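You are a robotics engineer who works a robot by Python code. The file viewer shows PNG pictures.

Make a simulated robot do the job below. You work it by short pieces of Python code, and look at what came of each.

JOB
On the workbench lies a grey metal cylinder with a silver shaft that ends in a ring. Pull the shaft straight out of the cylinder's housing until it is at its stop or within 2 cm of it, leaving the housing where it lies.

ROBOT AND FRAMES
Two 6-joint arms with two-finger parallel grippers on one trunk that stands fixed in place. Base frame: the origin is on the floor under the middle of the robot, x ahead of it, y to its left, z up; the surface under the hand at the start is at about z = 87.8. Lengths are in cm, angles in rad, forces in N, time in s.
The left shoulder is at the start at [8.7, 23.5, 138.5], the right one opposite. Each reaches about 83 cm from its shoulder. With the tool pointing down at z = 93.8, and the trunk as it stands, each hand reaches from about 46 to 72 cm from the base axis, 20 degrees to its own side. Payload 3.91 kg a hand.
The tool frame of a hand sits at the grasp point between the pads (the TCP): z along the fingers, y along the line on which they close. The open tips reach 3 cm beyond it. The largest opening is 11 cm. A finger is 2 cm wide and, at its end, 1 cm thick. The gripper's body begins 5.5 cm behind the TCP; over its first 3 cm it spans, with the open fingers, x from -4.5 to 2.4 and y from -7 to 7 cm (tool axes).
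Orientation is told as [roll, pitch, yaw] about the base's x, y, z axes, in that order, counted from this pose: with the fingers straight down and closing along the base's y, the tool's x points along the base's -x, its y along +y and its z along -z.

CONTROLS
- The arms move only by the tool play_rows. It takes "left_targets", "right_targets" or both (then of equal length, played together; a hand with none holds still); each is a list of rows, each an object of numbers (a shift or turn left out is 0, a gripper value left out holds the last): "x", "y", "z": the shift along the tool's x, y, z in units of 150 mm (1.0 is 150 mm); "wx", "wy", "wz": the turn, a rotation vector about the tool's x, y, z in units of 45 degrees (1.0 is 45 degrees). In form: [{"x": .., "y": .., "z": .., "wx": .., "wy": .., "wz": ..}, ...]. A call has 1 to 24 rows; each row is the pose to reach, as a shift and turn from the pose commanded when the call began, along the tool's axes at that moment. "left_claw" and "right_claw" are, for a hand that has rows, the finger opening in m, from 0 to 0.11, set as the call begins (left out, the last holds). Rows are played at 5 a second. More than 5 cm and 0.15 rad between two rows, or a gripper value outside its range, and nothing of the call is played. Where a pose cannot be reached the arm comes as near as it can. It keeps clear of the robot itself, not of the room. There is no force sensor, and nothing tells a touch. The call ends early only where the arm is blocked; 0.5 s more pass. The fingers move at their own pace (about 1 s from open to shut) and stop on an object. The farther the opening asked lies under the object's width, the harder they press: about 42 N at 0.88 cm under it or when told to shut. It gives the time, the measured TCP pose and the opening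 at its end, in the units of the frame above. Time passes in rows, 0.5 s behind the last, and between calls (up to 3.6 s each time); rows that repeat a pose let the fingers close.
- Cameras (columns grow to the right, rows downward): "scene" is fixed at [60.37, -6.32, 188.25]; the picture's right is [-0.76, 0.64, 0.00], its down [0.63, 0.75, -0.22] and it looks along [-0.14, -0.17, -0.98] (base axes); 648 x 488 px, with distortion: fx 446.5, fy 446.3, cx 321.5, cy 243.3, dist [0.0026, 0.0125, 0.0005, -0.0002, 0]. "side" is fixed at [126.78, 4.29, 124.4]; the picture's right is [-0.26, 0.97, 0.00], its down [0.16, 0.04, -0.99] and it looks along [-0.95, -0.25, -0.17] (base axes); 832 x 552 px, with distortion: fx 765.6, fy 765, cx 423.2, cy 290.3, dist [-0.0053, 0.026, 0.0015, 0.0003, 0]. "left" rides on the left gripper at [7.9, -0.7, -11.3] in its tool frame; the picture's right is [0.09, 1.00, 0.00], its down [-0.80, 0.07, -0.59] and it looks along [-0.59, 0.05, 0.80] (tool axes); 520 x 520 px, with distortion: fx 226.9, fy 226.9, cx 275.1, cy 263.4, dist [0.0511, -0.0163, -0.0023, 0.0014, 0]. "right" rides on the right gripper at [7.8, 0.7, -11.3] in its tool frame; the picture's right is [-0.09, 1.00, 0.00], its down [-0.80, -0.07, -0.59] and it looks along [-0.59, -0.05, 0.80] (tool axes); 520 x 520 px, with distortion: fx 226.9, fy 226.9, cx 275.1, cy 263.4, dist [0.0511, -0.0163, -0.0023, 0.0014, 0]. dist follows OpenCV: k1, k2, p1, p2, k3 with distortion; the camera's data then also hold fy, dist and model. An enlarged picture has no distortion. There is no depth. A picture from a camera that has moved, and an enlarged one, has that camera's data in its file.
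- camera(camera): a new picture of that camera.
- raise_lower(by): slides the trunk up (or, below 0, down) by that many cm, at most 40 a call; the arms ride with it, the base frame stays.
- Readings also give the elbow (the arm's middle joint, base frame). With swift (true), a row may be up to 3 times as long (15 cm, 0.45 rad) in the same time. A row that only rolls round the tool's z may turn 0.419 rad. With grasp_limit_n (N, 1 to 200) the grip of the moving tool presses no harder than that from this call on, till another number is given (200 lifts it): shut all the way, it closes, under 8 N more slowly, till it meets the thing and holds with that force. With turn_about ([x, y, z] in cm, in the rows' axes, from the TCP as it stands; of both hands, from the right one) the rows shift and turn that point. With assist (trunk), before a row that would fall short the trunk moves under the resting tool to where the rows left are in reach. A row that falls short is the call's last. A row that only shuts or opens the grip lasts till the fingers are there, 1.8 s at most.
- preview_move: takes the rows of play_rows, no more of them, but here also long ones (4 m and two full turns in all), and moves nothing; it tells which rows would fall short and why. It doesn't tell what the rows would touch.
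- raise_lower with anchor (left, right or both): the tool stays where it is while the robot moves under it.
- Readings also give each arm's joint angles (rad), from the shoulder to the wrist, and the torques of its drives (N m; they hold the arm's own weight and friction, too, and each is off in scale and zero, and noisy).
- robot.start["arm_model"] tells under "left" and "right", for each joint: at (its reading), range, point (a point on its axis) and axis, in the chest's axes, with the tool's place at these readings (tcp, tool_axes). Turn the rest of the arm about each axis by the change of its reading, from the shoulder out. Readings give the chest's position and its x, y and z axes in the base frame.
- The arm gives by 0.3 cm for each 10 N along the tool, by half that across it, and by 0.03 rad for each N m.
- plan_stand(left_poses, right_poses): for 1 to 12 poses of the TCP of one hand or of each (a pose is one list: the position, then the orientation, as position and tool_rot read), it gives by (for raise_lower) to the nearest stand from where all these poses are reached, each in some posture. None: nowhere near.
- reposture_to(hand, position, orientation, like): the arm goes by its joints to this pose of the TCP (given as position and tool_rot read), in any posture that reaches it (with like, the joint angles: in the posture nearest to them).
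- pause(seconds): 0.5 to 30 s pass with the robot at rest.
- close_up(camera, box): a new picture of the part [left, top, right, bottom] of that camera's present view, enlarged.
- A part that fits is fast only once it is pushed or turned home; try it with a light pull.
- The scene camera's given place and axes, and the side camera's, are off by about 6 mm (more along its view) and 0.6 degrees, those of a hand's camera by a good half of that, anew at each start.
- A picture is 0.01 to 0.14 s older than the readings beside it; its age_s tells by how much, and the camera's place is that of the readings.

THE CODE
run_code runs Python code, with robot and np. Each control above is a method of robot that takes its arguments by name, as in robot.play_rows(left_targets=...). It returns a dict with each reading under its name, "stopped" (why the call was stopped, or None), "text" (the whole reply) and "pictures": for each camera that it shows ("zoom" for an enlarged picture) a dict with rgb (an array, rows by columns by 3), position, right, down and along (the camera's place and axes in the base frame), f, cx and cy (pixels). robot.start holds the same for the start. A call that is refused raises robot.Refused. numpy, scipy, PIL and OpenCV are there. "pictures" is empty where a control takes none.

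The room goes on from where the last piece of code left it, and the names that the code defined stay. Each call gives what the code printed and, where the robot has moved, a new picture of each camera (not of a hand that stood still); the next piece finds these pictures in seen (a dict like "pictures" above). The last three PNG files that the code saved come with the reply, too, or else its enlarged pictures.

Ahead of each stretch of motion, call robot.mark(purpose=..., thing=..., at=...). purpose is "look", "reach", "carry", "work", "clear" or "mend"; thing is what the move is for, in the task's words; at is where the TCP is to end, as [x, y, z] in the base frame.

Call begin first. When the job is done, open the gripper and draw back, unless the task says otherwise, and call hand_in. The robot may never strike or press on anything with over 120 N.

Request:
begin()

```text
The code runs in /workdir/runs/start0.
time: 0.0
left_position: [62.35, 9.41, 115.41]
left_tool_rot: [-0.364, -0.954, 0.19]
left_gripper_width: 11.02
left_joint angles: [0.433, -0.225, 0.0, 1.89, -0.056, -1.314, 0.08]
left_joint torques: [13.98, -1.96, 1.22, 5.4, 0.31, 0.82, -0.15]
left_elbow: [23.81, 14.75, 108.03]
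right_position: [40.76, -42.7, 115.49]
right_tool_rot: [0.001, 0.003, 0.0]
right_gripper_width: 10.99
right_joint angles: [0.253, 1.079, 0.0, 2.042, 1.243, -2.004, 0.522]
right_joint torques: [9.5, 13.8, -0.02, 2.17, 0.24, -0.06, 0.19]
right_elbow: [16.36, -54.05, 123.13]
trunk travel left (down, up): [-87.8, 6.2]
chest position: [0.48, -0.21, 138.3]
chest axes: [[1.0, 0.0, -0.0034], [0.0, 1.0, 0.002], [0.0034, -0.002, 1.0]]
at 0 s; pictures: scene, right, left, side
```

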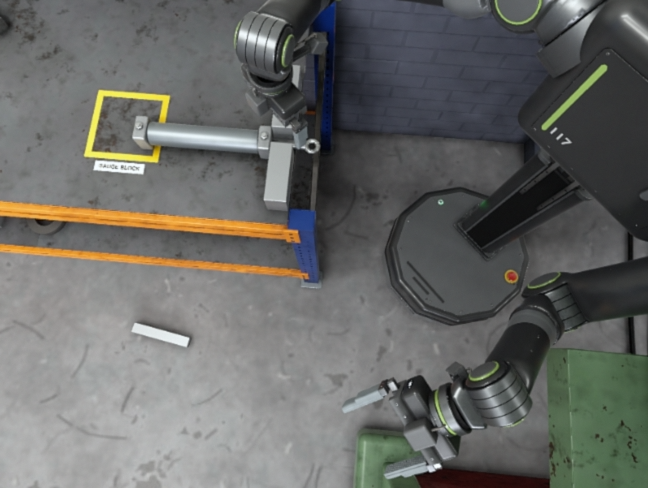

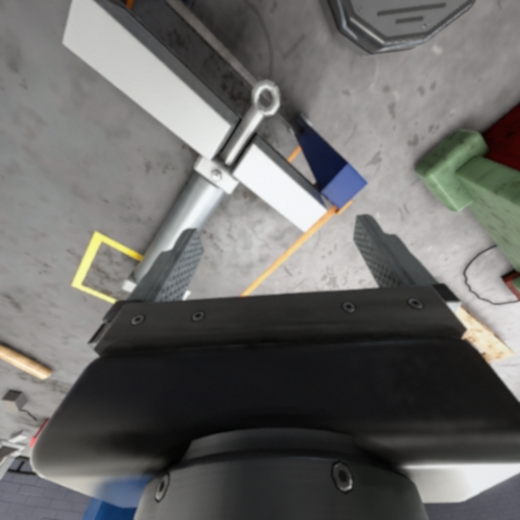

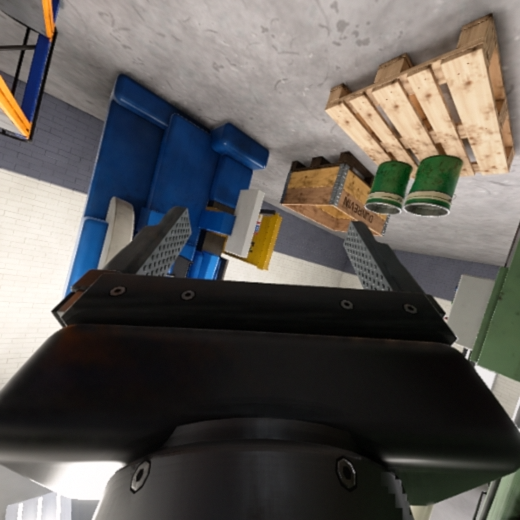

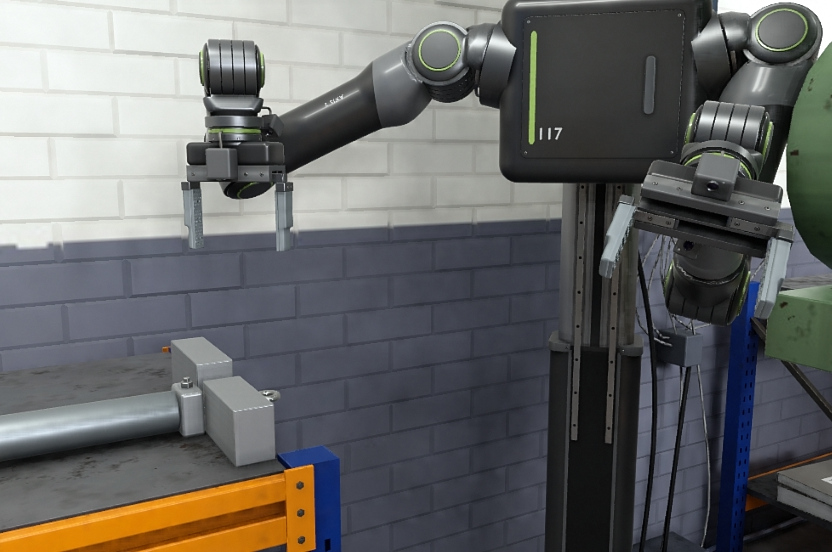

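```python
import json
from PIL import Image
s=robot.start
print(s.keys())
for k,v in s['pictures'].items():
    print(k,{a:(b if a!='rgb' else b.shape) for a,b in v.items()})
print(s['arm_model'])
def zoom(cam,box,name):
    r=robot.close_up(camera=cam,box=box)
    p=r['pictures']['zoom']
    Image.fromarray(p['rgb']).save(name)
    print(name,{a:(b if a!='rgb' else b.shape) for a,b in p.items()})
    return p
z1=zoom('scene',[220,70,360,220],'z1.png')
z2=zoom('right',[170,60,350,240],'z2.png')
z3=zoom('side',[130,320,350,490],'z3.png')
```

```text
dict_keys(['stopped', 'text', 'time', 'left_position', 'left_tool_rot', 'left_gripper_width', 'left_joint angles', 'left_joint torques', 'left_elbow', 'right_position', 'right_tool_rot', 'right_gripper_width', 'right_joint angles', 'right_joint torques', 'right_elbow', 'trunk travel left (down, up)', 'chest position', 'chest axes', 'pictures', 'arm_model'])
scene {'position': array([ 60.37,  -6.32, 188.25]), 'right': array([-0.7647,  0.6443,  0.    ]), 'down': array([ 0.6287,  0.7461, -0.2193]), 'along': array([-0.1413, -0.1677, -0.9757]), 'f': 446.5, 'cx': 321.5, 'cy': 243.3, 'fy': 446.3, 'dist': array([ 0.0026,  0.0125,  0.0005, -0.0002,  0.    ]), 'model': 'radial', 'age_s': 0.1, 'rgb': (488, 648, 3)}
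right {'position': array([ 32.94, -41.88, 126.83]), 'right': array([0.0869, 0.9962, 0.0017]), 'down': array([ 0.802 , -0.071 ,  0.5931]), 'along': array([ 0.591 , -0.0501, -0.8051]), 'f': 226.9, 'cx': 275.1, 'cy': 263.4, 'fy': 226.9, 'dist': array([ 0.0511, -0.0163, -0.0023,  0.0014,  0.    ]), 'model': 'radial', 'age_s': 0.041, 'rgb': (520, 520, 3)}
left {'position': array([ 48.74,  10.24, 115.36]), 'right': array([ 0.0587,  0.959 , -0.2773]), 'down': array([-0.0199,  0.2789,  0.9602]), 'along': array([ 0.998 , -0.0509,  0.0354]), 'f': 226.9, 'cx': 275.1, 'cy': 263.4, 'fy': 226.9, 'dist': array([ 0.0511, -0.0163, -0.0023,  0.0014,  0.    ]), 'model': 'radial', 'age_s': 0.034, 'rgb': (520, 520, 3)}
side {'position': array([126.78,   4.29, 124.4 ]), 'right': array([-0.2555,  0.9668,  0.    ]), 'down': array([ 0.1647,  0.0435, -0.9854]), 'along': array([-0.9527, -0.2518, -0.1704]), 'f': 765.6, 'cx': 423.2, 'cy': 290.3, 'fy': 765.0, 'dist': array([-0.0053,  0.026 ,  0.0015,  0.0003,  0.    ]), 'model': 'radial', 'age_s': 0.09, 'rgb': (552, 832, 3)}
{'left': {'at': [0.43232, -0.2248, 0.0, 1.89089, -0.05533, -1.31441, 0.08098], 'range': [[-1.15192, 2.96706], [-0.40143, 2.56563], [0.0, 0.0], [0.03491, 2.51327], [-2.86234, 2.86234], [-2.00713, 2.00713], [-3.00197, 3.00197]], 'point': [[7.52, 16.77, 0.01], [8.25, 23.73, 0.15], [12.19, 21.16, -9.23], [23.21, 14.95, -30.31], [31.38, 14.23, -25.53], [46.02, 13.83, -12.32], [50.52, 12.68, -15.27]], 'axis': [[0.0008, -0.9694, -0.2455], [0.9066, -0.1029, 0.4093], [0.0, 0.0, 0.0], [-0.1922, -0.9641, 0.1835], [-0.7423, 0.0205, -0.6698], [-0.1565, -0.9772, 0.1435], [-0.8185, 0.2096, 0.535]], 'slides': [False, False, False, False, False, False, False], 'tcp': [61.57, 9.85, -22.49], 'tool_axes': [[-0.5637, -0.1126, -0.8183], [0.1112, 0.9713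, -0.2103], [0.8185, -0.2096, -0.535]]}, 'right': {'at': [0.25342, 1.07949, 0.0, 2.04238, 1.24198, -2.00434, 0.52255], 'range': [[-1.15192, 2.96706], [-0.40143, 2.56563], [0.0, 0.0], [0.03491, 2.51327], [-2.86234, 2.86234], [-2.00713, 2.00713], [-3.00197, 3.00197]], 'point': [[7.52, -16.23, 0.08], [7.96, -23.21, 0.15], [9.75, -32.42, -4.56], [15.87, -53.79, -15.06], [24.33, -51.08, -11.71], [39.79, -42.12, -3.37], [39.82, -42.14, -8.87]], 'axis': [[-0.0009, -0.9684, 0.2493], [-0.9672, -0.0625, -0.2462], [0.0, 0.0, 0.0], [-0.1879, -0.4759, 0.8592], [0.784, 0.4542, 0.4231], [0.4993, -0.8664, 0.0051], [0.0055, -0.0027, -1.0]], 'slides': [False, False, False, False, False, False, False], 'tcp': [39.9, -42.18, -22.37], 'tool_axes': [[-1.0, -0.0003, -0.0055], [-0.0003, 1.0, -0.0027], [0.0055, -0.0027, -1.0]]}}
z1.png {'position': array([ 60.37,  -6.32, 188.25]), 'right': array([-0.7647,  0.6443,  0.    ]), 'down': array([ 0.6287,  0.7461, -0.2193]), 'along': array([-0.1413, -0.1677, -0.9757]), 'f': 1450.7, 'cx': 426.2, 'cy': 563.1, 'age_s': 0.1, 'rgb': (488, 648, 3)}
z2.png {'position': array([ 32.94, -41.88, 126.83]), 'right': array([0.0869, 0.9962, 0.0017]), 'down': array([ 0.802 , -0.071 ,  0.5931]), 'along': array([ 0.591 , -0.0501, -0.8051]), 'f': 660.9, 'cx': 303.3, 'cy': 579.7, 'age_s': 0.041, 'rgb': (520, 520, 3)}
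z3.png {'position': array([126.78,   4.29, 124.4 ]), 'right': array([-0.2555,  0.9668,  0.    ]), 'down': array([ 0.1647,  0.0435, -0.9854]), 'along': array([-0.9527, -0.2518, -0.1704]), 'f': 2477.1, 'cx': 1008.8, 'cy': -95.9, 'age_s': 0.09, 'rgb': (550, 832, 3)}
at 0 s; pictures: z1.png, z2.png, z3.png
```

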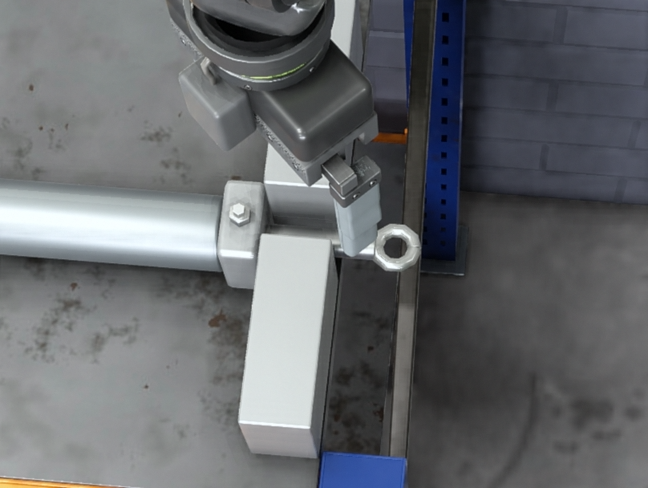

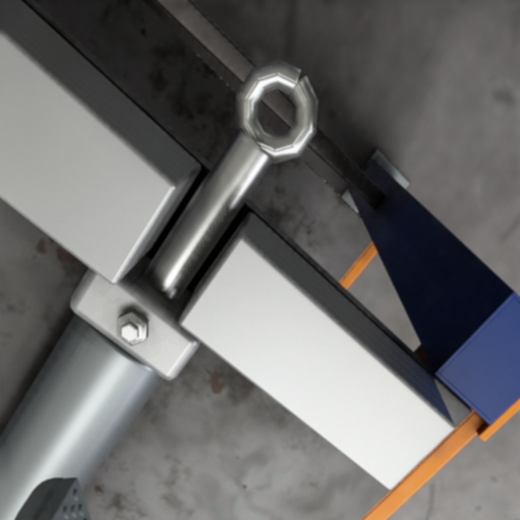

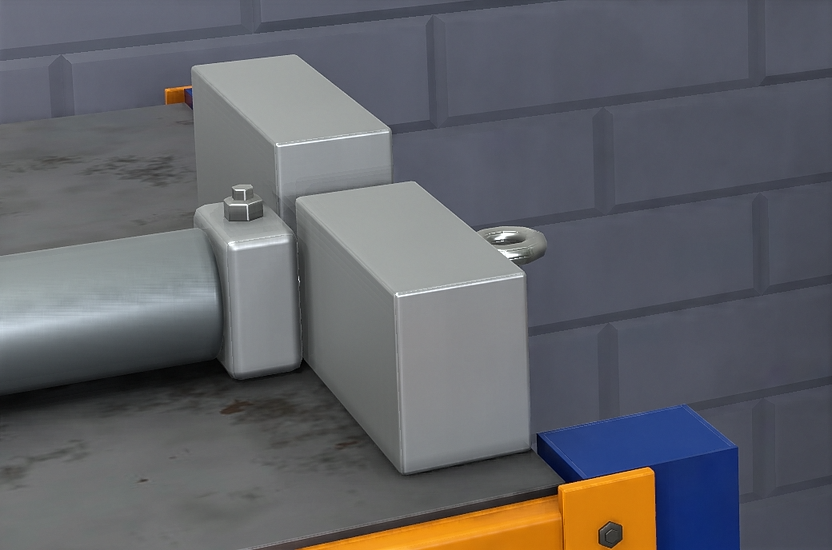

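```python
import cv2
def ray(p,u,v):
    if 'dist' in p:
        K=np.array([[p['f'],0,p['cx']],[0,p['fy'],p['cy']],[0,0,1]])
        x,y=cv2.undistortPoints(np.array([[[u,v]]],float),K,np.array(p['dist'],float))[0,0]
    else:
        x,y=(u-p['cx'])/p['f'],(v-p['cy'])/p['f']
    d=np.array(p['right'])*x+np.array(p['down'])*y+np.array(p['along'])
    return np.array(p['position'],float),d/np.linalg.norm(d)
def tri(*obs):
    A=np.zeros((3,3));b=np.zeros(3);R=[]
    for p,u,v in obs:
        o,d=ray(p,u,v);M=np.eye(3)-np.outer(d,d);A+=M;b+=M@o;R.append((o,M))
    X=np.linalg.solve(A,b)
    return X.round(2),[round(float(np.linalg.norm(M@(X-o))),2) for o,M in R]
def onz(p,u,v,z):
    o,d=ray(p,u,v);return (o+d*(z-o[2])/d[2]).round(2)
def proj(p,X):
    d=np.array(X,float)-p['position'];c=np.array([d@p['right'],d@p['down'],d@p['along']])
    if 'dist' in p:
        K=np.array([[p['f'],0,p['cx']],[0,p['fy'],p['cy']],[0,0,1]])
        return cv2.projectPoints(c[None],np.zeros(3),np.zeros(3),K,np.array(p['dist'],float))[0][0,0]
    return np.array([p['cx']+p['f']*c[0]/c[2],p['cy']+p['f']*c[1]/c[2]])
print('ring',tri((z1,397,247),(z2,277,111),(z3,511,242)))
print('ring',tri((z1,397,247),(z2,277,111)))
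print('bolt',tri((z1,238,211),(z2,132,329),(z3,242,187)))
print('blockA c1',tri((z1,259,235),(z2,182,322),(z3,297,198)))
print('blockA c2',tri((z1,332,239),(z2,247,209),(z3,416,182)))
print('blockA c3',tri((z1,239,423),(z2,390,489),(z3,396,295)))
print('blockA c4',tri((z1,316,429),(z2,455,427),(z3,526,274)))
print('blockB c1',tri((z1,266,183),(z2,113,281),(z3,276,144)))
print('blockB c2',tri((z2,174,184),(z3,390,129)))
z4=zoom('scene',[70,70,330,220],'z4.png')
z5=zoom('side',[0,300,360,552],'z5.png')
z6=zoom('right',[60,150,260,330],'z6.png')
```

```text
ring (array([ 33.24, -42.53,  91.84]), [0.56, 0.53, 0.11])
ring (array([ 33.12, -42.71,  90.78]), [0.5, 0.5])
bolt (array([ 40.92, -50.17,  95.86]), [0.51, 0.17, 0.37])
blockA c1 (array([ 40.85, -47.87,  95.59]), [0.43, 0.19, 0.25])
blockA c2 (array([ 36.91, -44.51,  95.31]), [0.44, 0.27, 0.44])
blockA c3 (array([ 50.37, -38.33,  95.39]), [0.57, 0.35, 0.27])
blockA c4 (array([ 46.91, -34.88,  95.38]), [0.82, 0.55, 0.3])
blockB c1 (array([ 38.51, -50.06,  97.07]), [0.58, 0.27, 0.32])
blockB c2 (array([ 35.31, -47.  ,  97.2 ]), [0.06, 0.06])
z4.png {'position': array([ 60.37,  -6.32, 188.25]), 'right': array([-0.7647,  0.6443,  0.    ]), 'down': array([ 0.6287,  0.7461, -0.2193]), 'along': array([-0.1413, -0.1677, -0.9757]), 'f': 1115.2, 'cx': 626.6, 'cy': 489.3, 'age_s': 0.1, 'rgb': (488, 648, 3)}
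z5.png {'position': array([126.78,   4.29, 124.4 ]), 'right': array([-0.2555,  0.9668,  0.    ]), 'down': array([ 0.1647,  0.0435, -0.9854]), 'along': array([-0.9527, -0.2518, -0.1704]), 'f': 1671.0, 'cx': 946.5, 'cy': -20.5, 'age_s': 0.09, 'rgb': (550, 832, 3)}
z6.png {'position': array([ 32.94, -41.88, 126.83]), 'right': array([0.0869, 0.9962, 0.0017]), 'down': array([ 0.802 , -0.071 ,  0.5931]), 'along': array([ 0.591 , -0.0501, -0.8051]), 'f': 607.1, 'cx': 559.9, 'cy': 320.5, 'age_s': 0.041, 'rgb': (520, 520, 3)}
at 0 s; pictures: z4.png, z5.png, z6.png
```

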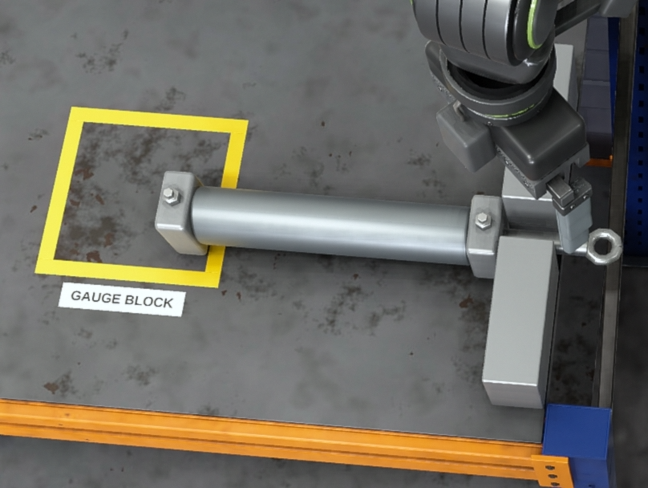

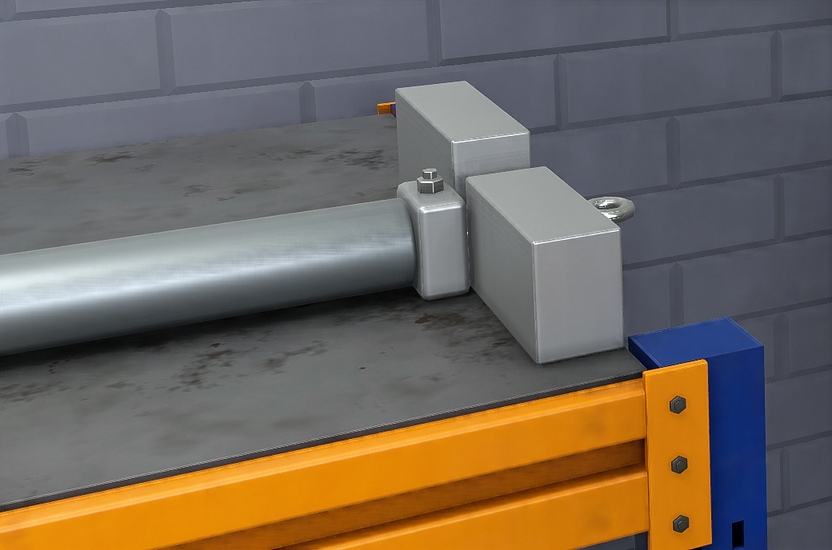

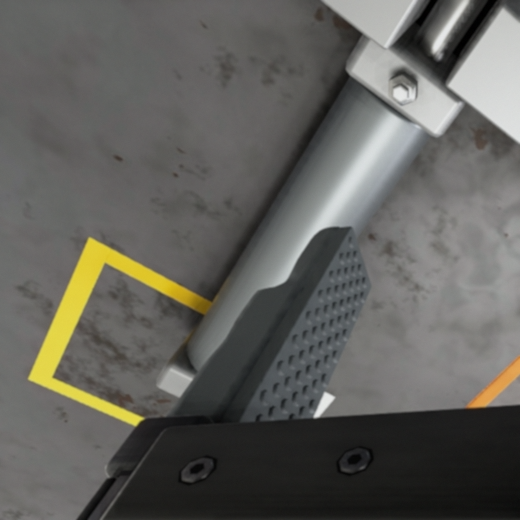

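```python
a=onz(z4,170,195,95.86);b=onz(z4,483,218,95.86);print(a,b,np.linalg.norm(a-b),np.degrees(np.arctan2(*(b-a)[1::-1])))
for z in (91,91.5,92):
    print(z,onz(z4,604,246,z),onz(z2,277,111,z),onz(z2,170,285,z),onz(z2,251,152,z))
print('block edges scene',onz(z1,259,235,95.4),onz(z1,239,423,95.4),onz(z1,332,239,95.4),onz(z1,316,429,95.4))
print('block edges hand',onz(z2,182,322,95.4),onz(z2,390,489,95.4),onz(z2,247,209,95.4),onz(z2,455,427,95.4))
print('table', onz(z3,402,473,87.8),onz(z3,531,449,87.8), onz(z1,252,453,87.8),onz(z1,318,457,87.8))
z7=zoom('right',[225,70,305,150],'z7.png')
z8=zoom('scene',[285,120,335,170],'z8.png')
z9=zoom('side',[240,375,300,420],'z9.png')
```

```text
[ 60.96 -69.58  95.86] [ 40.76 -49.61  95.86] 28.404944992025598 135.32805290725992
91 [ 32.81 -42.33  91.  ] [ 33.49 -43.03  91.  ] [ 40.17 -49.23  91.  ] [ 34.9  -44.38  91.  ]
91.5 [ 32.95 -42.14  91.5 ] [ 33.48 -43.02  91.5 ] [ 40.07 -49.12  91.5 ] [ 34.87 -44.35  91.5 ]
92 [ 33.09 -41.96  92.  ] [ 33.47 -43.    92.  ] [ 39.97 -49.02  92.  ] [ 34.85 -44.31  92.  ]
block edges scene [ 40.78 -47.5   95.4 ] [ 50.32 -37.73  95.4 ] [ 37.11 -44.02  95.4 ] [ 46.64 -34.08  95.4 ]
block edges hand [ 40.89 -48.1   95.4 ] [ 50.4  -38.68  95.4 ] [ 36.63 -44.51  95.4 ] [ 47.15 -35.37  95.4 ]
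table [ 48.15 -39.87  87.8 ] [ 44.8  -36.24  87.8 ] [ 50.19 -37.92  87.8 ] [ 46.74 -34.62  87.8 ]
z7.png {'position': array([ 32.94, -41.88, 126.83]), 'right': array([0.0869, 0.9962, 0.0017]), 'down': array([ 0.802 , -0.071 ,  0.5931]), 'along': array([ 0.591 , -0.0501, -0.8051]), 'f': 1496.8, 'cx': 325.9, 'cy': 1245.8, 'age_s': 0.041, 'rgb': (520, 520, 3)}
z8.png {'position': array([ 60.37,  -6.32, 188.25]), 'right': array([-0.7647,  0.6443,  0.    ]), 'down': array([ 0.6287,  0.7461, -0.2193]), 'along': array([-0.1413, -0.1677, -0.9757]), 'f': 4349.6, 'cx': 435.7, 'cy': 1201.9, 'age_s': 0.1, 'rgb': (488, 648, 3)}
z9.png {'position': array([126.78,   4.29, 124.4 ]), 'right': array([-0.2555,  0.9668,  0.    ]), 'down': array([ 0.1647,  0.0435, -0.9854]), 'along': array([-0.9527, -0.2518, -0.1704]), 'f': 9365.4, 'cx': 2289.7, 'cy': -1036.4, 'age_s': 0.09, 'rgb': (550, 832, 3)}
at 0 s; pictures: z7.png, z8.png, z9.png
```

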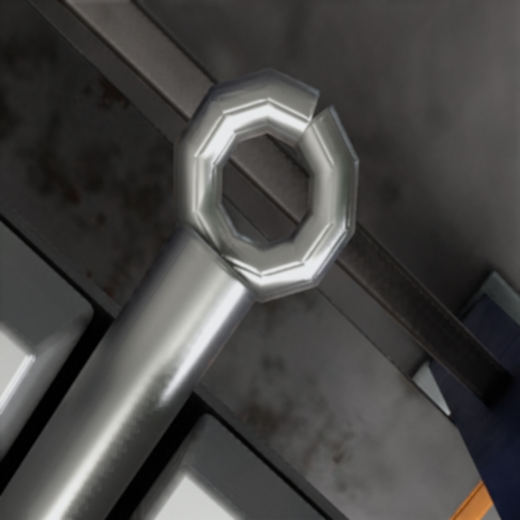

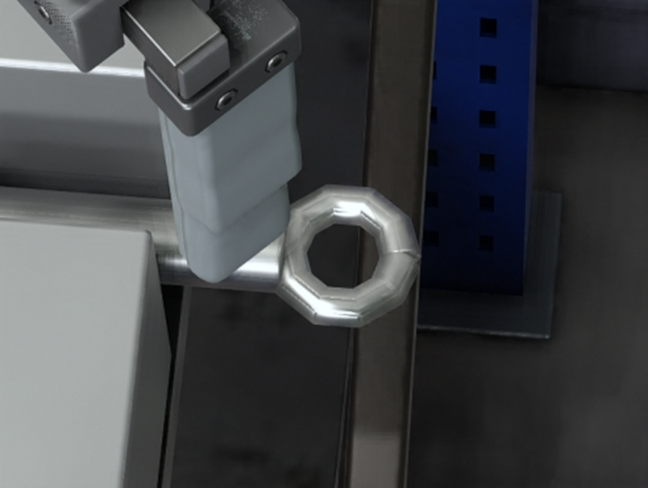

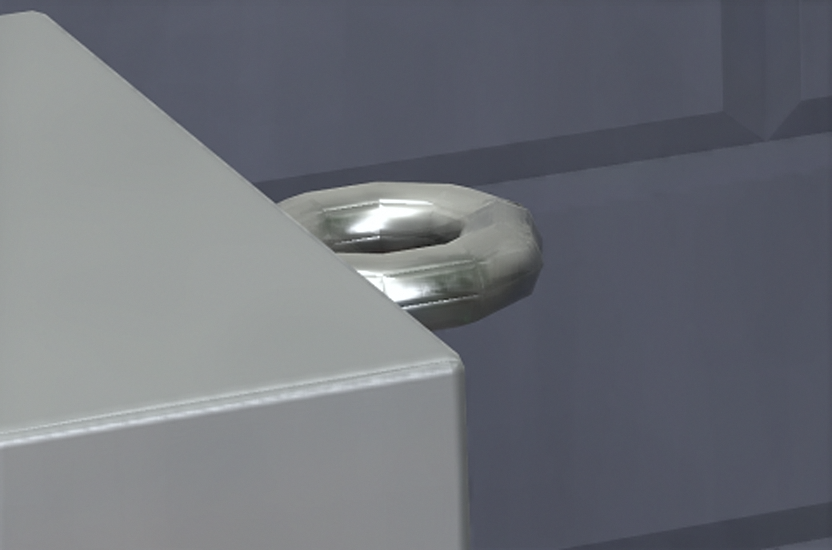

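```python
from scipy.spatial.transform import Rotation as Rot
R0=np.diag([-1.,1,-1])
def Rm(rpy): return Rot.from_euler('xyz',rpy).as_matrix()@R0
def rpy_of(R): return Rot.from_matrix(R@R0).as_euler('xyz')
def row(p0,Ra,p,Rb):
    d=Ra.T@(np.array(p,float)-p0)/15.
    w=Rot.from_matrix(Ra.T@Rb).as_rotvec()/(np.pi/4)
    return dict(x=float(d[0]),y=float(d[1]),z=float(d[2]),wx=float(w[0]),wy=float(w[1]),wz=float(w[2]))
P=np.array(s['right_position']);Rc=Rm(s['right_tool_rot'])
ang=np.radians(135.5);u=np.array([np.cos(ang),np.sin(ang),0]);yaw=ang-np.pi
G=np.array([33.4,-42.8,93.0])
Rg=Rm([0,0,yaw])
rows=[row(P,Rc,G+[0,0,8],Rg),row(P,Rc,G,Rg)]+[row(P,Rc,G+u*d,Rg) for d in (4,8,12,16,20,22,24,26,28,30)]
r=robot.preview_move(right_targets=rows);print(r['text'])
for L in (20,24,28):
    r=robot.plan_stand(right_poses=[list(G+u*d)+[0,0,yaw] for d in np.linspace(0,L,8)]);print(L,r['text'])
```

```text
right hand would fall short: row 11, 12 (row 11: the arm would meet the robot's body; short by 2.1 cm and 0.0 rad; the last pose is in reach with the trunk moved by -60.0 cm; with assist the robot looks for a place from which the rows are in reach)
20 by: 0.0
24 by: 0.0
28 by: None
at 0 s; pictures: scene, side
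```

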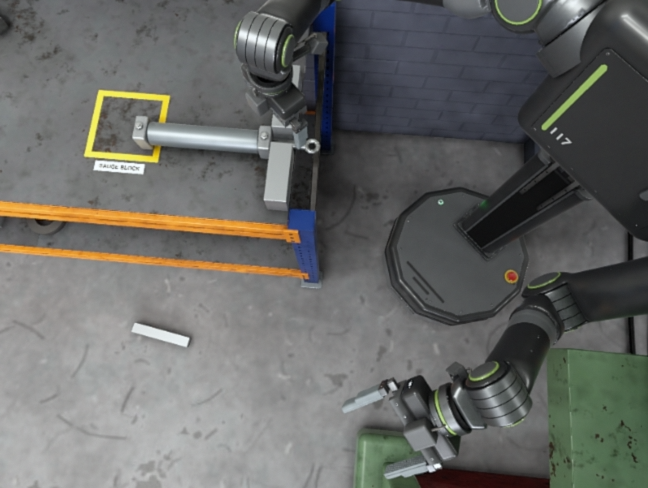

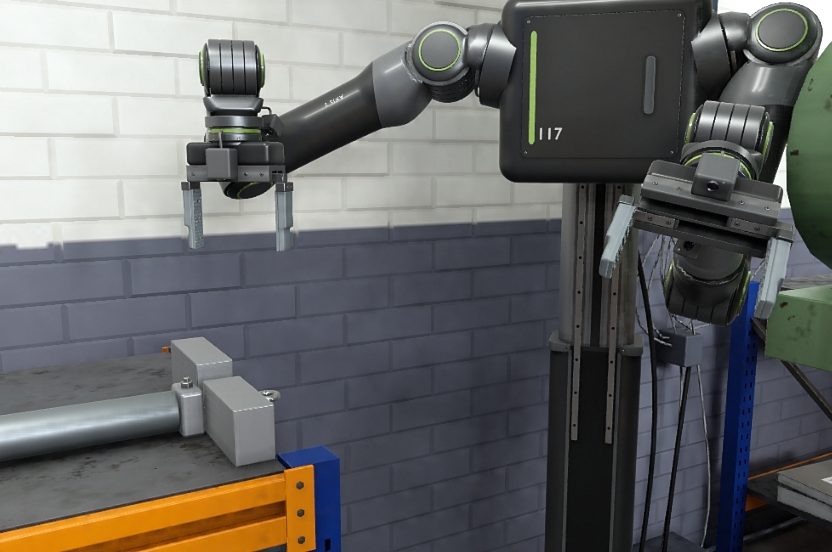

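```python
from scipy.spatial.transform import Slerp
def ease(n): 
    t=np.arange(1,n+1)/n; return 0.5-0.5*np.cos(np.pi*t)
def move(p,Rb,n,prof=None,**kw):
    global P,Rc
    p=np.array(p,float)
    sl=Slerp([0,1],Rot.from_matrix([Rc,Rb]))
    ts=ease(n) if prof is None else prof
    rows=[row(P,Rc,P+(p-P)*t,sl(min(1,t)).as_matrix()) for t in ts]
    r=robot.play_rows(right_targets=rows,**kw)
    P=p;Rc=Rb
    print({k:r[k] for k in ('stopped','time','right_position','right_tool_rot','right_gripper_width','right_joint angles','right_joint torques','chest position')})
    return r
pre=np.array([33.3,-42.7,100.5])
robot.mark(purpose='reach',thing='ring of the shaft',at=[33.4,-42.8,93.0])
r=move(pre,Rg,10,right_claw=0.065)
```

```text
{'stopped': None, 'time': 3.0, 'right_position': [33.08, -42.71, 100.81], 'right_tool_rot': [-0.001, -0.005, -0.775], 'right_gripper_width': 6.54, 'right_joint angles': [-0.166, 0.899, 0.0, 2.08, 0.894, -1.726, 1.131], 'right_joint torques': [4.77, 11.98, 0.06, 3.66, 0.36, -0.05, 0.22], 'chest position': [0.38, -0.19, 138.51]}
at 3 s; pictures: scene, right, side
```

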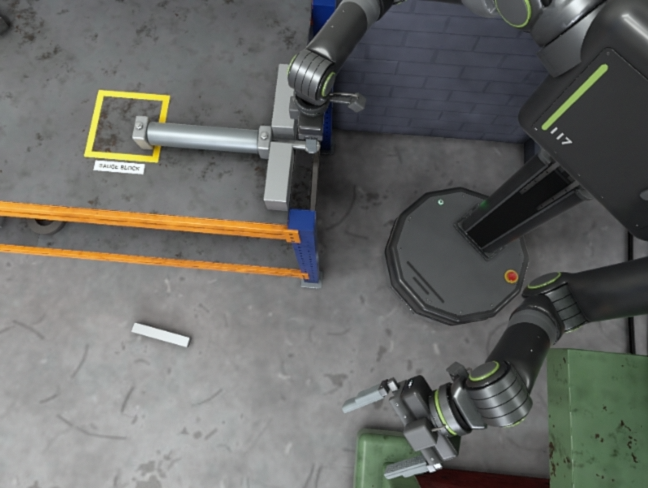

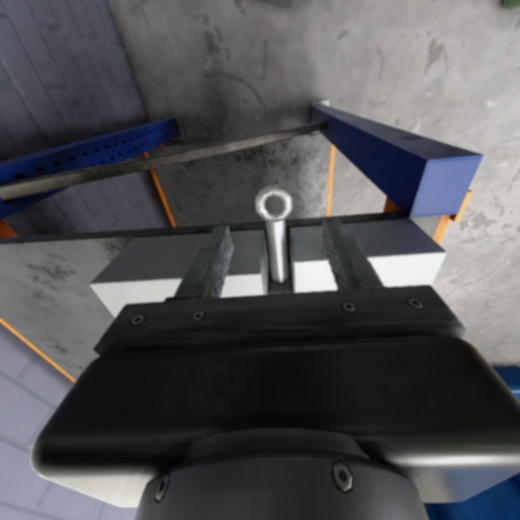

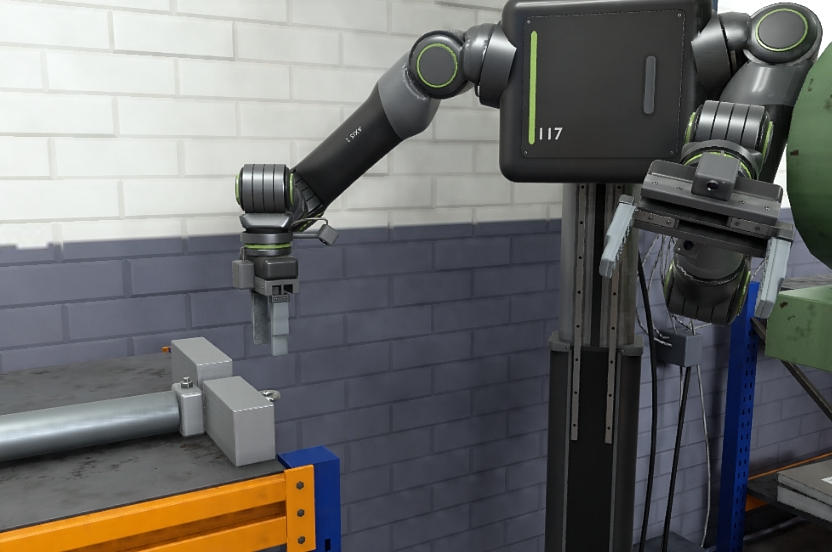

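```python
r1=r
y1=zoom('right',[200,170,360,330],'y1.png')
y2=zoom('side',[160,270,340,470],'y2.png')
y3=zoom('scene',[240,50,380,220],'y3.png')
```

```text
y1.png {'position': array([ 27.95, -36.52, 112.07]), 'right': array([7.600e-01, 6.499e-01, 5.000e-04]), 'down': array([ 0.5198, -0.6083,  0.5998]), 'along': array([ 0.3901, -0.4556, -0.8002]), 'f': 742.4, 'cx': 244.6, 'cy': 302.4, 'age_s': 0.02, 'rgb': (520, 520, 3)}
y2.png {'position': array([126.78,   4.29, 124.4 ]), 'right': array([-0.2555,  0.9668,  0.    ]), 'down': array([ 0.1647,  0.0435, -0.9854]), 'along': array([-0.9527, -0.2518, -0.1704]), 'f': 2104.6, 'cx': 892.2, 'cy': 56.2, 'age_s': 0.102, 'rgb': (550, 832, 3)}
y3.png {'position': array([ 60.37,  -6.32, 188.25]), 'right': array([-0.7647,  0.6443,  0.    ]), 'down': array([ 0.6287,  0.7461, -0.2193]), 'along': array([-0.1413, -0.1677, -0.9757]), 'f': 1280.4, 'cx': 356.8, 'cy': 554.3, 'age_s': 0.112, 'rgb': (488, 648, 3)}
at 3 s; pictures: y1.png, y2.png, y3.png
```

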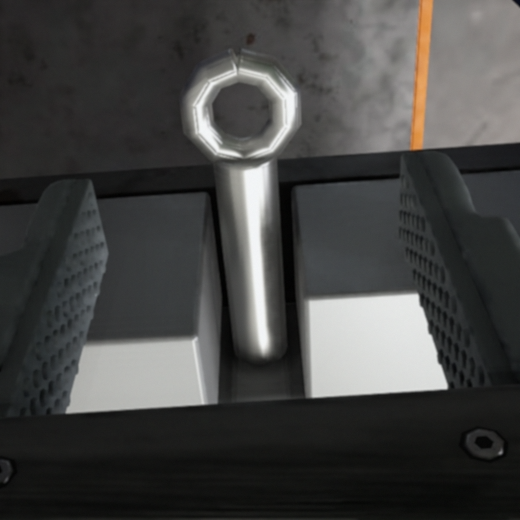

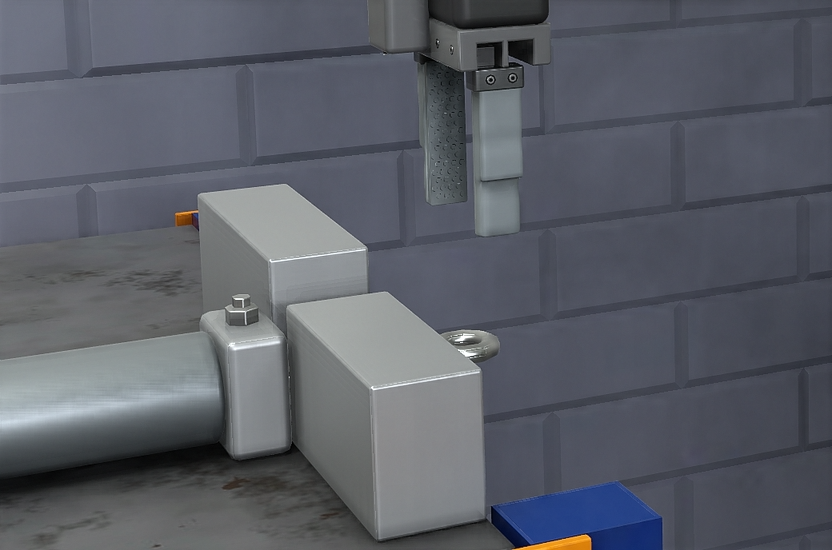

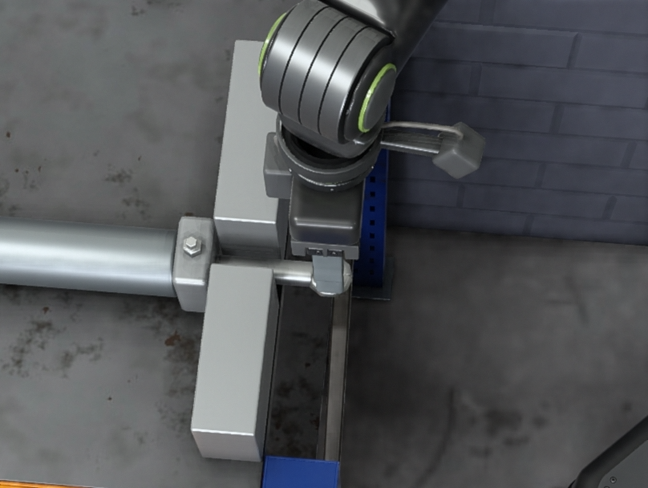

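```python
print('ring hand-hand',tri((z7,266,187),(y1,241,109)))
print('ring hand-hand-side',tri((z7,266,187),(y1,241,109),(y2,468,345)))
print('A c2',tri((z2,247,209),(y1,303,297)))
print('B c2',tri((z2,174,184),(y1,196,338)))
Pm=np.array(r1['right_position']);Rmm=Rm(r1['right_tool_rot'])
for sy in (1,-1):
    for sx in (1,-1):
        X=Pm+Rmm@np.array([sx*1,sy*3.27,3]);X2=Pm+Rmm@np.array([sx*1,sy*4.27,3])
        print(sy,sx,X.round(2),'hand',proj(y1,X).round(),'side',proj(y2,X).round(),proj(y2,X2).round(),'scene',proj(y3,X2).round())
for z in (91,91.3,91.6):
    a=onz(y1,241,109,z);b=onz(y1,259,345,z);c=onz(y1,246,165,z)
    print(z,a,b,c,np.degrees(np.arctan2(*(a-b)[1::-1])), 'dia',np.linalg.norm(onz(y1,182,112,z)-onz(y1,301,106,z)))
print('table edge',onz(y1,5,205,87.8),onz(y1,515,168,87.8))
print('A base',onz(y1,292,185,87.8),onz(y1,395,178,87.8))
```

```text
ring hand-hand (array([ 33.49, -43.07,  91.09]), [0.05, 0.05])
ring hand-hand-side (array([ 33.34, -42.84,  91.86]), [0.25, 0.08, 0.23])
A c2 (array([ 36.57, -44.36,  96.42]), [0.08, 0.08])
B c2 (array([ 35.38, -47.2 ,  96.42]), [0.02, 0.02])
1 1 [ 34.66 -39.69  97.8 ] hand [390. 152.] side [506. 242.] [513. 247.] scene [332. 288.]
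1 -1 [ 36.09 -41.09  97.81] hand [388. 234.] side [467. 247.] [474. 252.] scene [305. 286.]
-1 1 [ 30.09 -44.36  97.81] hand [ 81. 177.] side [461. 214.] [454. 210.] scene [340. 185.]
-1 -1 [ 31.51 -45.76  97.82] hand [100. 255.] side [423. 219.] [417. 215.] scene [315. 184.]
91 [ 33.48 -43.14  91.  ] [ 39.91 -49.67  91.  ] [ 34.78 -44.42  91.  ] 134.55791170931502 dia 3.536551993114202
91.3 [ 33.4  -43.04  91.3 ] [ 39.74 -49.48  91.3 ] [ 34.68 -44.31  91.3 ] 134.5516853660478 dia 3.486904070948903
91.6 [ 33.32 -42.95  91.6 ] [ 39.57 -49.29  91.6 ] [ 34.58 -44.2   91.6 ] 134.5904263445687 dia 3.4379645140693347
table edge [ 30.07 -52.69  87.8 ] [ 43.25 -39.43  87.8 ]
A base [ 37.62 -45.14  87.8 ] [ 40.26 -42.5   87.8 ]
at 3 s; pictures: none, as the robot has not moved
```

```python
off=Pm-P
ang=np.radians(135.0);u=np.array([np.cos(ang),np.sin(ang),0]);v=np.array([u[1],-u[0],0]);yaw=ang-np.pi
Rg=Rm([0,0,yaw])
ring0=np.array([33.27,-43.17,91.2])
print('side check',proj(y2,ring0)+[5.5,-14.5],'observed (468,345)')
G=ring0+[0,0,1.3]
robot.mark(purpose='reach',thing='ring of the shaft',at=list(G))
r=move(G-off,Rg,7)
e=np.array(r['right_position'])-G;print('err u,v,z',e@u,e@v,e[2])
if abs(e@u)<0.4 and abs(e@v)<0.35 and abs(e[2])<0.5 and r['stopped'] is None:
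    r=move(P,Rc,1,right_claw=0.0,grasp_limit_n=30)
    rg=r
x1=zoom('right',[200,170,360,330],'x1.png')
x2=zoom('side',[160,270,340,470],'x2.png')
x3=zoom('scene',[240,50,380,220],'x3.png')
```

```text
side check [463.88772617 342.50656591] observed (468,345)
{'stopped': None, 'time': 4.7, 'right_position': [33.18, -43.06, 92.22], 'right_tool_rot': [0.0, -0.001, -0.783], 'right_gripper_width': 6.54, 'right_joint angles': [-0.18, 0.686, 0.0, 1.861, 0.675, -1.618, 0.922], 'right_joint torques': [4.04, 11.03, 0.26, 4.52, 0.24, 0.02, 0.2], 'chest position': [0.38, -0.17, 138.51]}
err u,v,z 0.14142135623731153 0.01414213562372813 -0.28000000000000114
{'stopped': None, 'time': 6.8, 'right_position': [33.2, -43.11, 92.22], 'right_tool_rot': [0.0, -0.003, -0.783], 'right_gripper_width': 3.63, 'right_joint angles': [-0.182, 0.686, 0.0, 1.862, 0.674, -1.616, 0.923], 'right_joint torques': [3.4, 10.4, -0.04, 4.58, 0.59, -0.35, 0.2], 'chest position': [0.42, -0.2, 138.51]}
x1.png {'position': array([ 28.19, -36.93, 103.47]), 'right': array([ 7.654e-01,  6.434e-01, -1.000e-04]), 'down': array([ 0.5157, -0.6133,  0.5982]), 'along': array([ 0.3849, -0.458 , -0.8013]), 'f': 742.4, 'cx': 244.6, 'cy': 302.4, 'age_s': 0.046, 'rgb': (520, 520, 3)}
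x2.png {'position': array([126.78,   4.29, 124.4 ]), 'right': array([-0.2555,  0.9668,  0.    ]), 'down': array([ 0.1647,  0.0435, -0.9854]), 'along': array([-0.9527, -0.2518, -0.1704]), 'f': 2104.6, 'cx': 892.2, 'cy': 56.2, 'age_s': 0.061, 'rgb': (550, 832, 3)}
x3.png {'position': array([ 60.37,  -6.32, 188.25]), 'right': array([-0.7647,  0.6443,  0.    ]), 'down': array([ 0.6287,  0.7461, -0.2193]), 'along': array([-0.1413, -0.1677, -0.9757]), 'f': 1280.4, 'cx': 356.8, 'cy': 554.3, 'age_s': 0.071, 'rgb': (488, 648, 3)}
at 7 s; pictures: scene, right, side, x1.png, x2.png, x3.png
```

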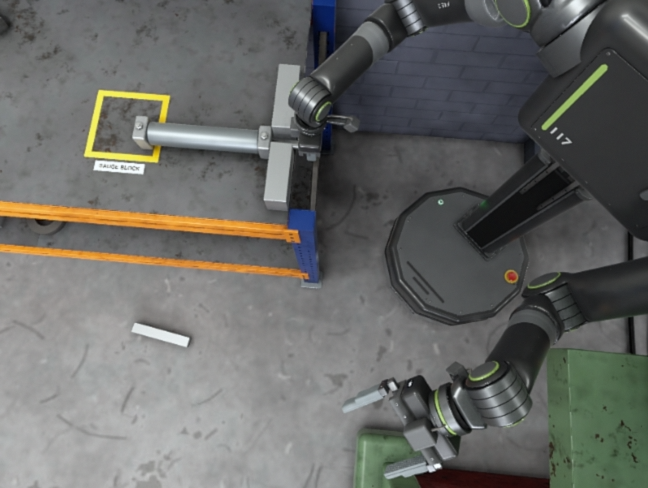

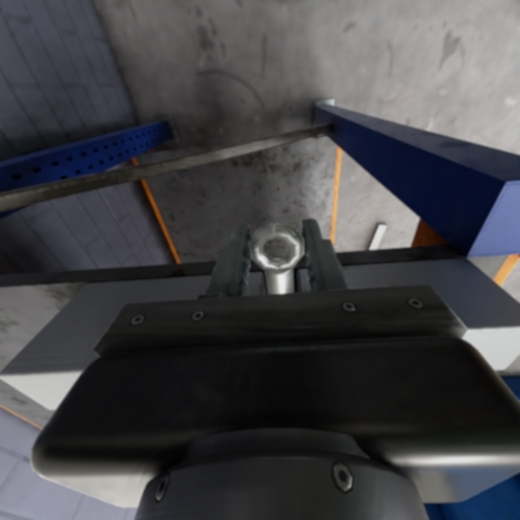

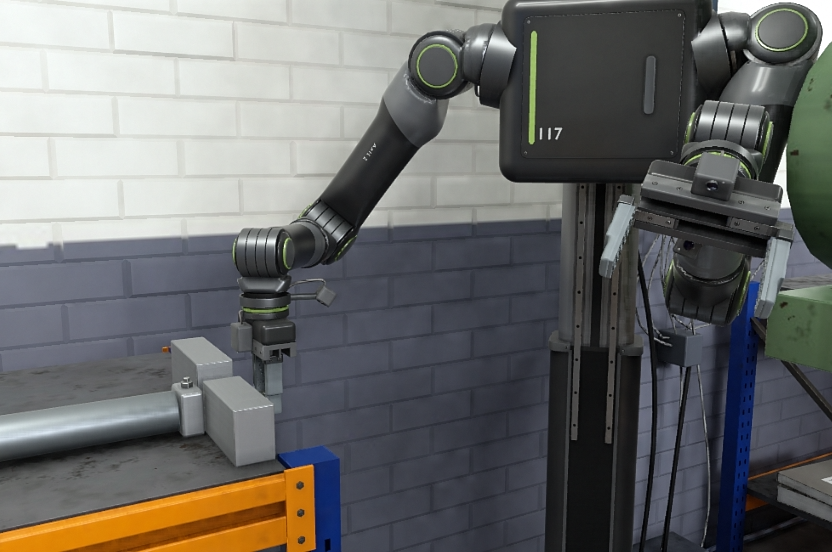

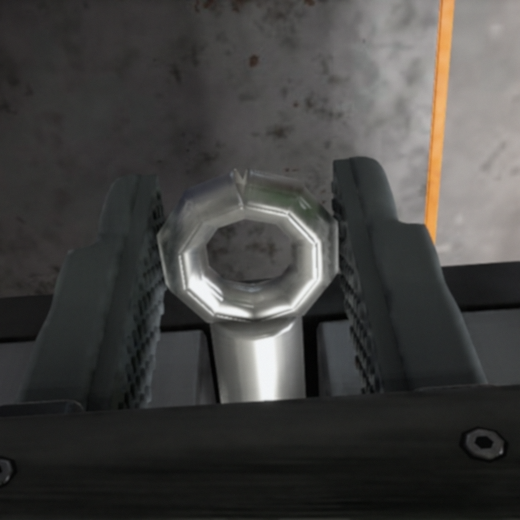

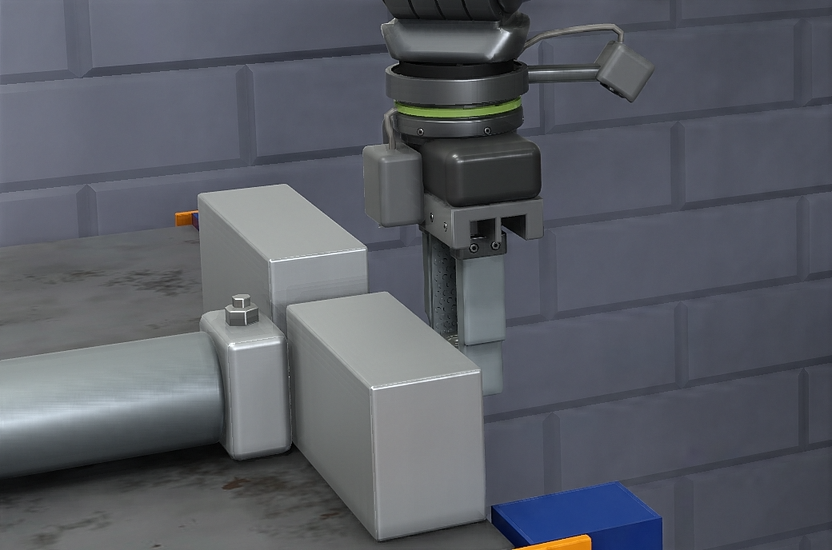

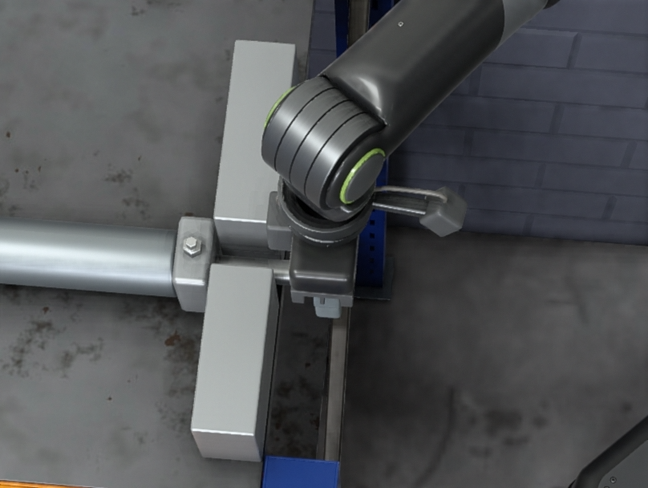

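```python
am=s['arm_model']['right']
def fk(q):
    T=np.eye(4);ax=[];pt=[]
    for i in range(7):
        a=np.array(am['axis'][i]);p=np.array(am['point'][i])
        ax.append(T[:3,:3]@a);pt.append(T[:3,:3]@p+T[:3,3])
        if np.linalg.norm(a)>0:
            Ri=Rot.from_rotvec(a/np.linalg.norm(a)*(q[i]-am['at'][i])).as_matrix()
            Ti=np.eye(4);Ti[:3,:3]=Ri;Ti[:3,3]=p-Ri@p;T=T@Ti
    return T[:3,:3]@np.array(am['tcp'])+T[:3,3],ax,pt
def lever(q,d):
    t,ax,pt=fk(q);t=t+[0,0,-1]
    return np.array([np.cross(a,(t-p)/100)@d for a,p in zip(ax,pt)])
P0=P.copy();M0=np.array(rg['right_position']);log=[]
def report(r):
    m=np.array(r['right_position'])-M0;c=(P-P0)@u
    q=r['right_joint angles'];L=lever(q,u);tq=np.array(r['right_joint torques'])
    tw=tq[4:6]-np.array([0.24,0.0]);F=float(L[4:6]@tw/(L[4:6]@L[4:6]))
    Rr=Rm(r['right_tool_rot']);tilt=float(Rr[:,2]@u)
    print(f"cmd {c:.2f} meas {m@u:.2f} lag {c-m@u:.2f} side {m@v:.2f} z {m[2]:.2f} tilt {tilt:.4f} Fwrist {F:.1f} width {r['right_gripper_width']} lever {L.round(2)}")
    log.append((c,m@u,F,tq,L));return c-m@u,F
report(rg)
robot.mark(purpose='work',thing='shaft of the cylinder',at=list(M0+u*20))
r=move(P0+u*4,Rg,7);report(r)
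x1b=zoom('right',[200,170,360,330],'x1.png')
x2b=zoom('side',[160,270,340,470],'x2.png')
x3b=zoom('scene',[240,50,380,220],'x3.png')
```

```text
cmd 0.00 meas 0.00 lag 0.00 side 0.00 z 0.00 tilt -0.0030 Fwrist 2.5 width 3.63 lever [-0.32 -0.3   0.    0.04  0.16 -0.12  0.  ]
{'stopped': None, 'time': 8.5, 'right_position': [30.88, -40.61, 92.23], 'right_tool_rot': [-0.004, -0.015, -0.783], 'right_gripper_width': 3.64, 'right_joint angles': [-0.251, 0.627, 0.0, 1.977, 0.599, -1.651, 0.956], 'right_joint torques': [0.53, 5.06, 0.17, 5.78, 2.56, -0.92, 0.16], 'chest position': [0.59, -0.43, 138.23]}
cmd 4.00 meas 3.41 lag 0.59 side 0.13 z 0.01 tilt -0.0150 Fwrist 12.2 width 3.64 lever [-0.32 -0.29  0.    0.04  0.16 -0.11  0.  ]
x1.png {'position': array([ 25.63, -34.42, 103.42]), 'right': array([ 0.7657,  0.6432, -0.0036]), 'down': array([ 0.513 , -0.6074,  0.6066]), 'along': array([ 0.3879, -0.4662, -0.795 ]), 'f': 742.4, 'cx': 244.6, 'cy': 302.4, 'age_s': 0.019, 'rgb': (520, 520, 3)}
x2.png {'position': array([126.78,   4.29, 124.4 ]), 'right': array([-0.2555,  0.9668,  0.    ]), 'down': array([ 0.1647,  0.0435, -0.9854]), 'along': array([-0.9527, -0.2518, -0.1704]), 'f': 2104.6, 'cx': 892.2, 'cy': 56.2, 'age_s': 0.101, 'rgb': (550, 832, 3)}
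x3.png {'position': array([ 60.37,  -6.32, 188.25]), 'right': array([-0.7647,  0.6443,  0.    ]), 'down': array([ 0.6287,  0.7461, -0.2193]), 'along': array([-0.1413, -0.1677, -0.9757]), 'f': 1280.4, 'cx': 356.8, 'cy': 554.3, 'age_s': 0.112, 'rgb': (488, 648, 3)}
at 9 s; pictures: scene, right, side, x1.png, x2.png, x3.png
```

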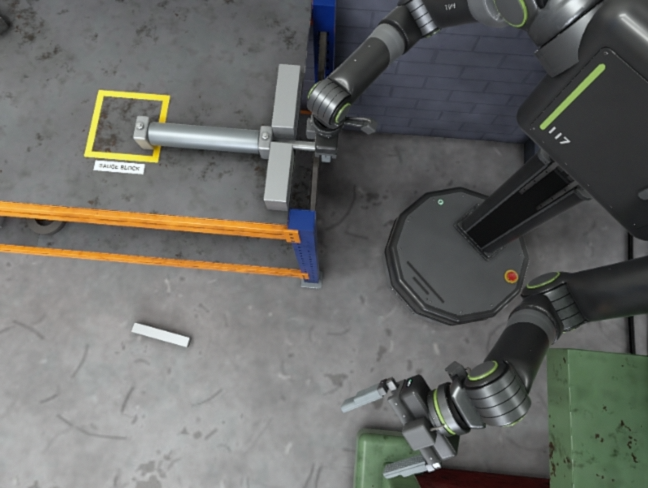

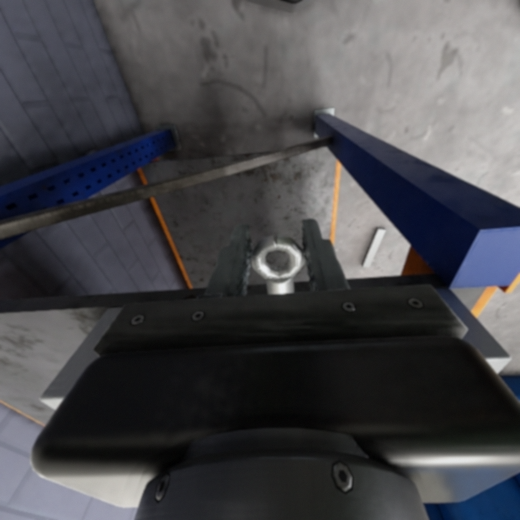

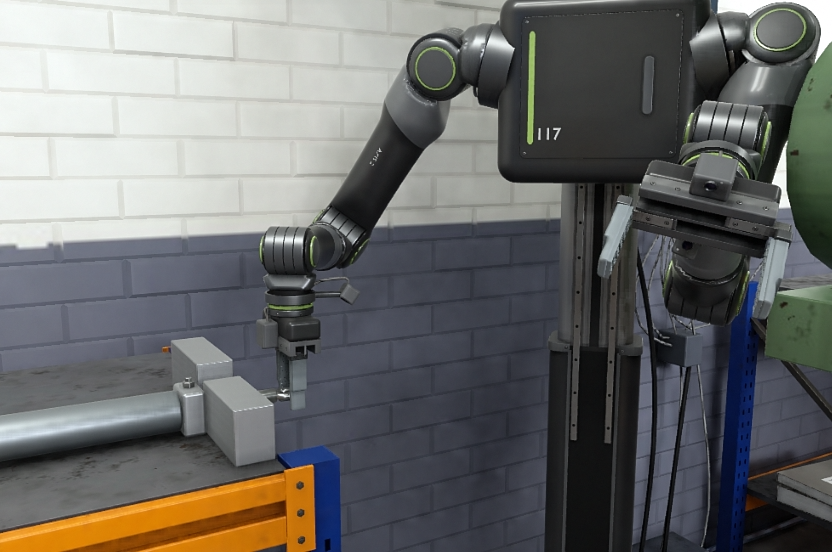

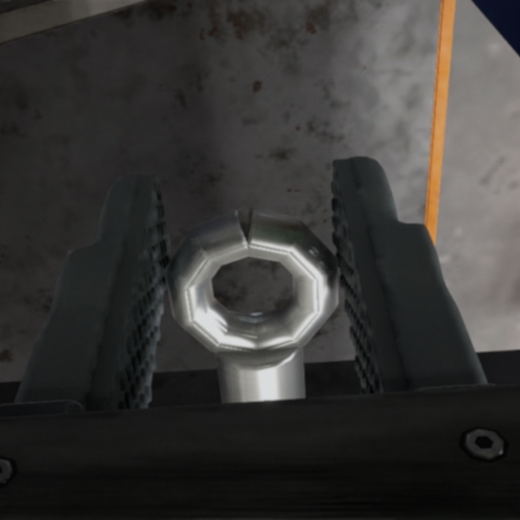

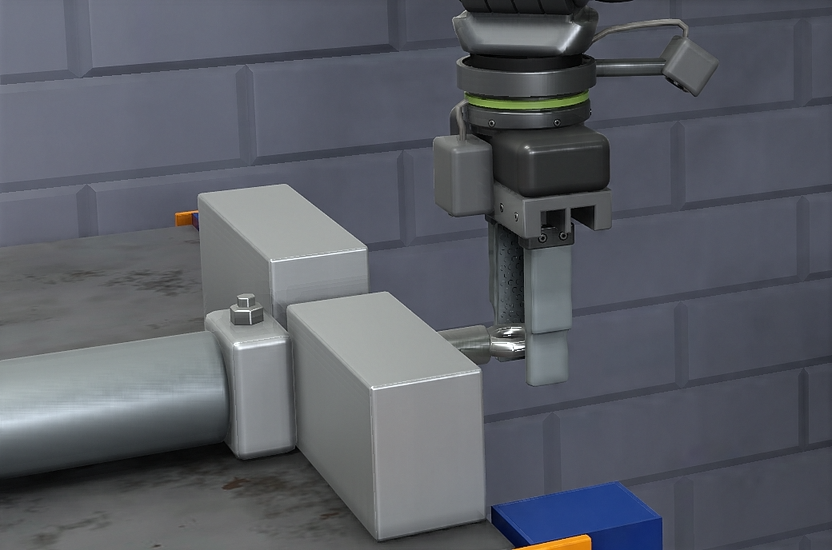

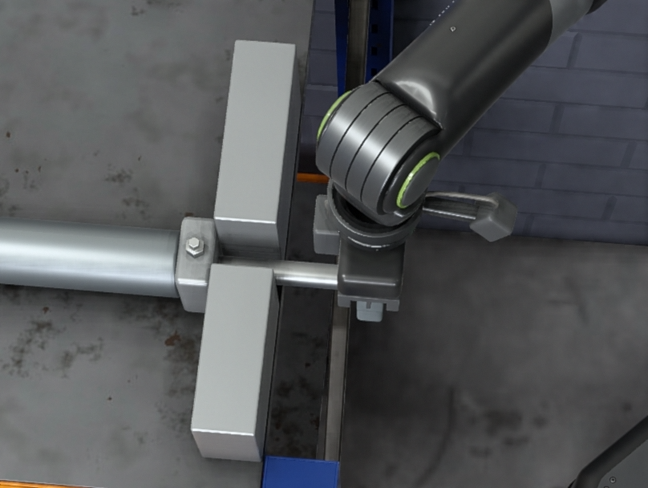

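```python
a=onz(x1,249,246,91.2);b=onz(x1b,254,282,91.2)
print('ring before',a,'now',b,'moved',(b-a)@u,(b-a)@v)
Mn=np.array(r['right_position'])
print('ring rel TCP before',(a-M0)@u,(a-M0)@v,' now',(b-Mn)@u,(b-Mn)@v)
face=onz(y1,292,185,87.8);print('ring centre from block face',(b-face)@u)
print('housing moved',(onz(x3b,195,244,95.5)-onz(x3,192,244,95.5))@u)
print('shaft dia',np.linalg.norm(onz(x1b,219,370,91.2)-onz(x1b,305,366,91.2)))
```

```text
ring before [ 33.27 -42.84  91.2 ] now [ 31.4  -41.06  91.2 ] moved 2.5809397513309023 -0.06363961030679184
ring rel TCP before 0.1414213562373065 0.24041630560342353  now -0.6858935777509527 0.04949747468305604
ring centre from block face 7.283199846221438
housing moved 0.24041630560342858
shaft dia 1.909659655540748
at 9 s; pictures: none, as the robot has not moved
```

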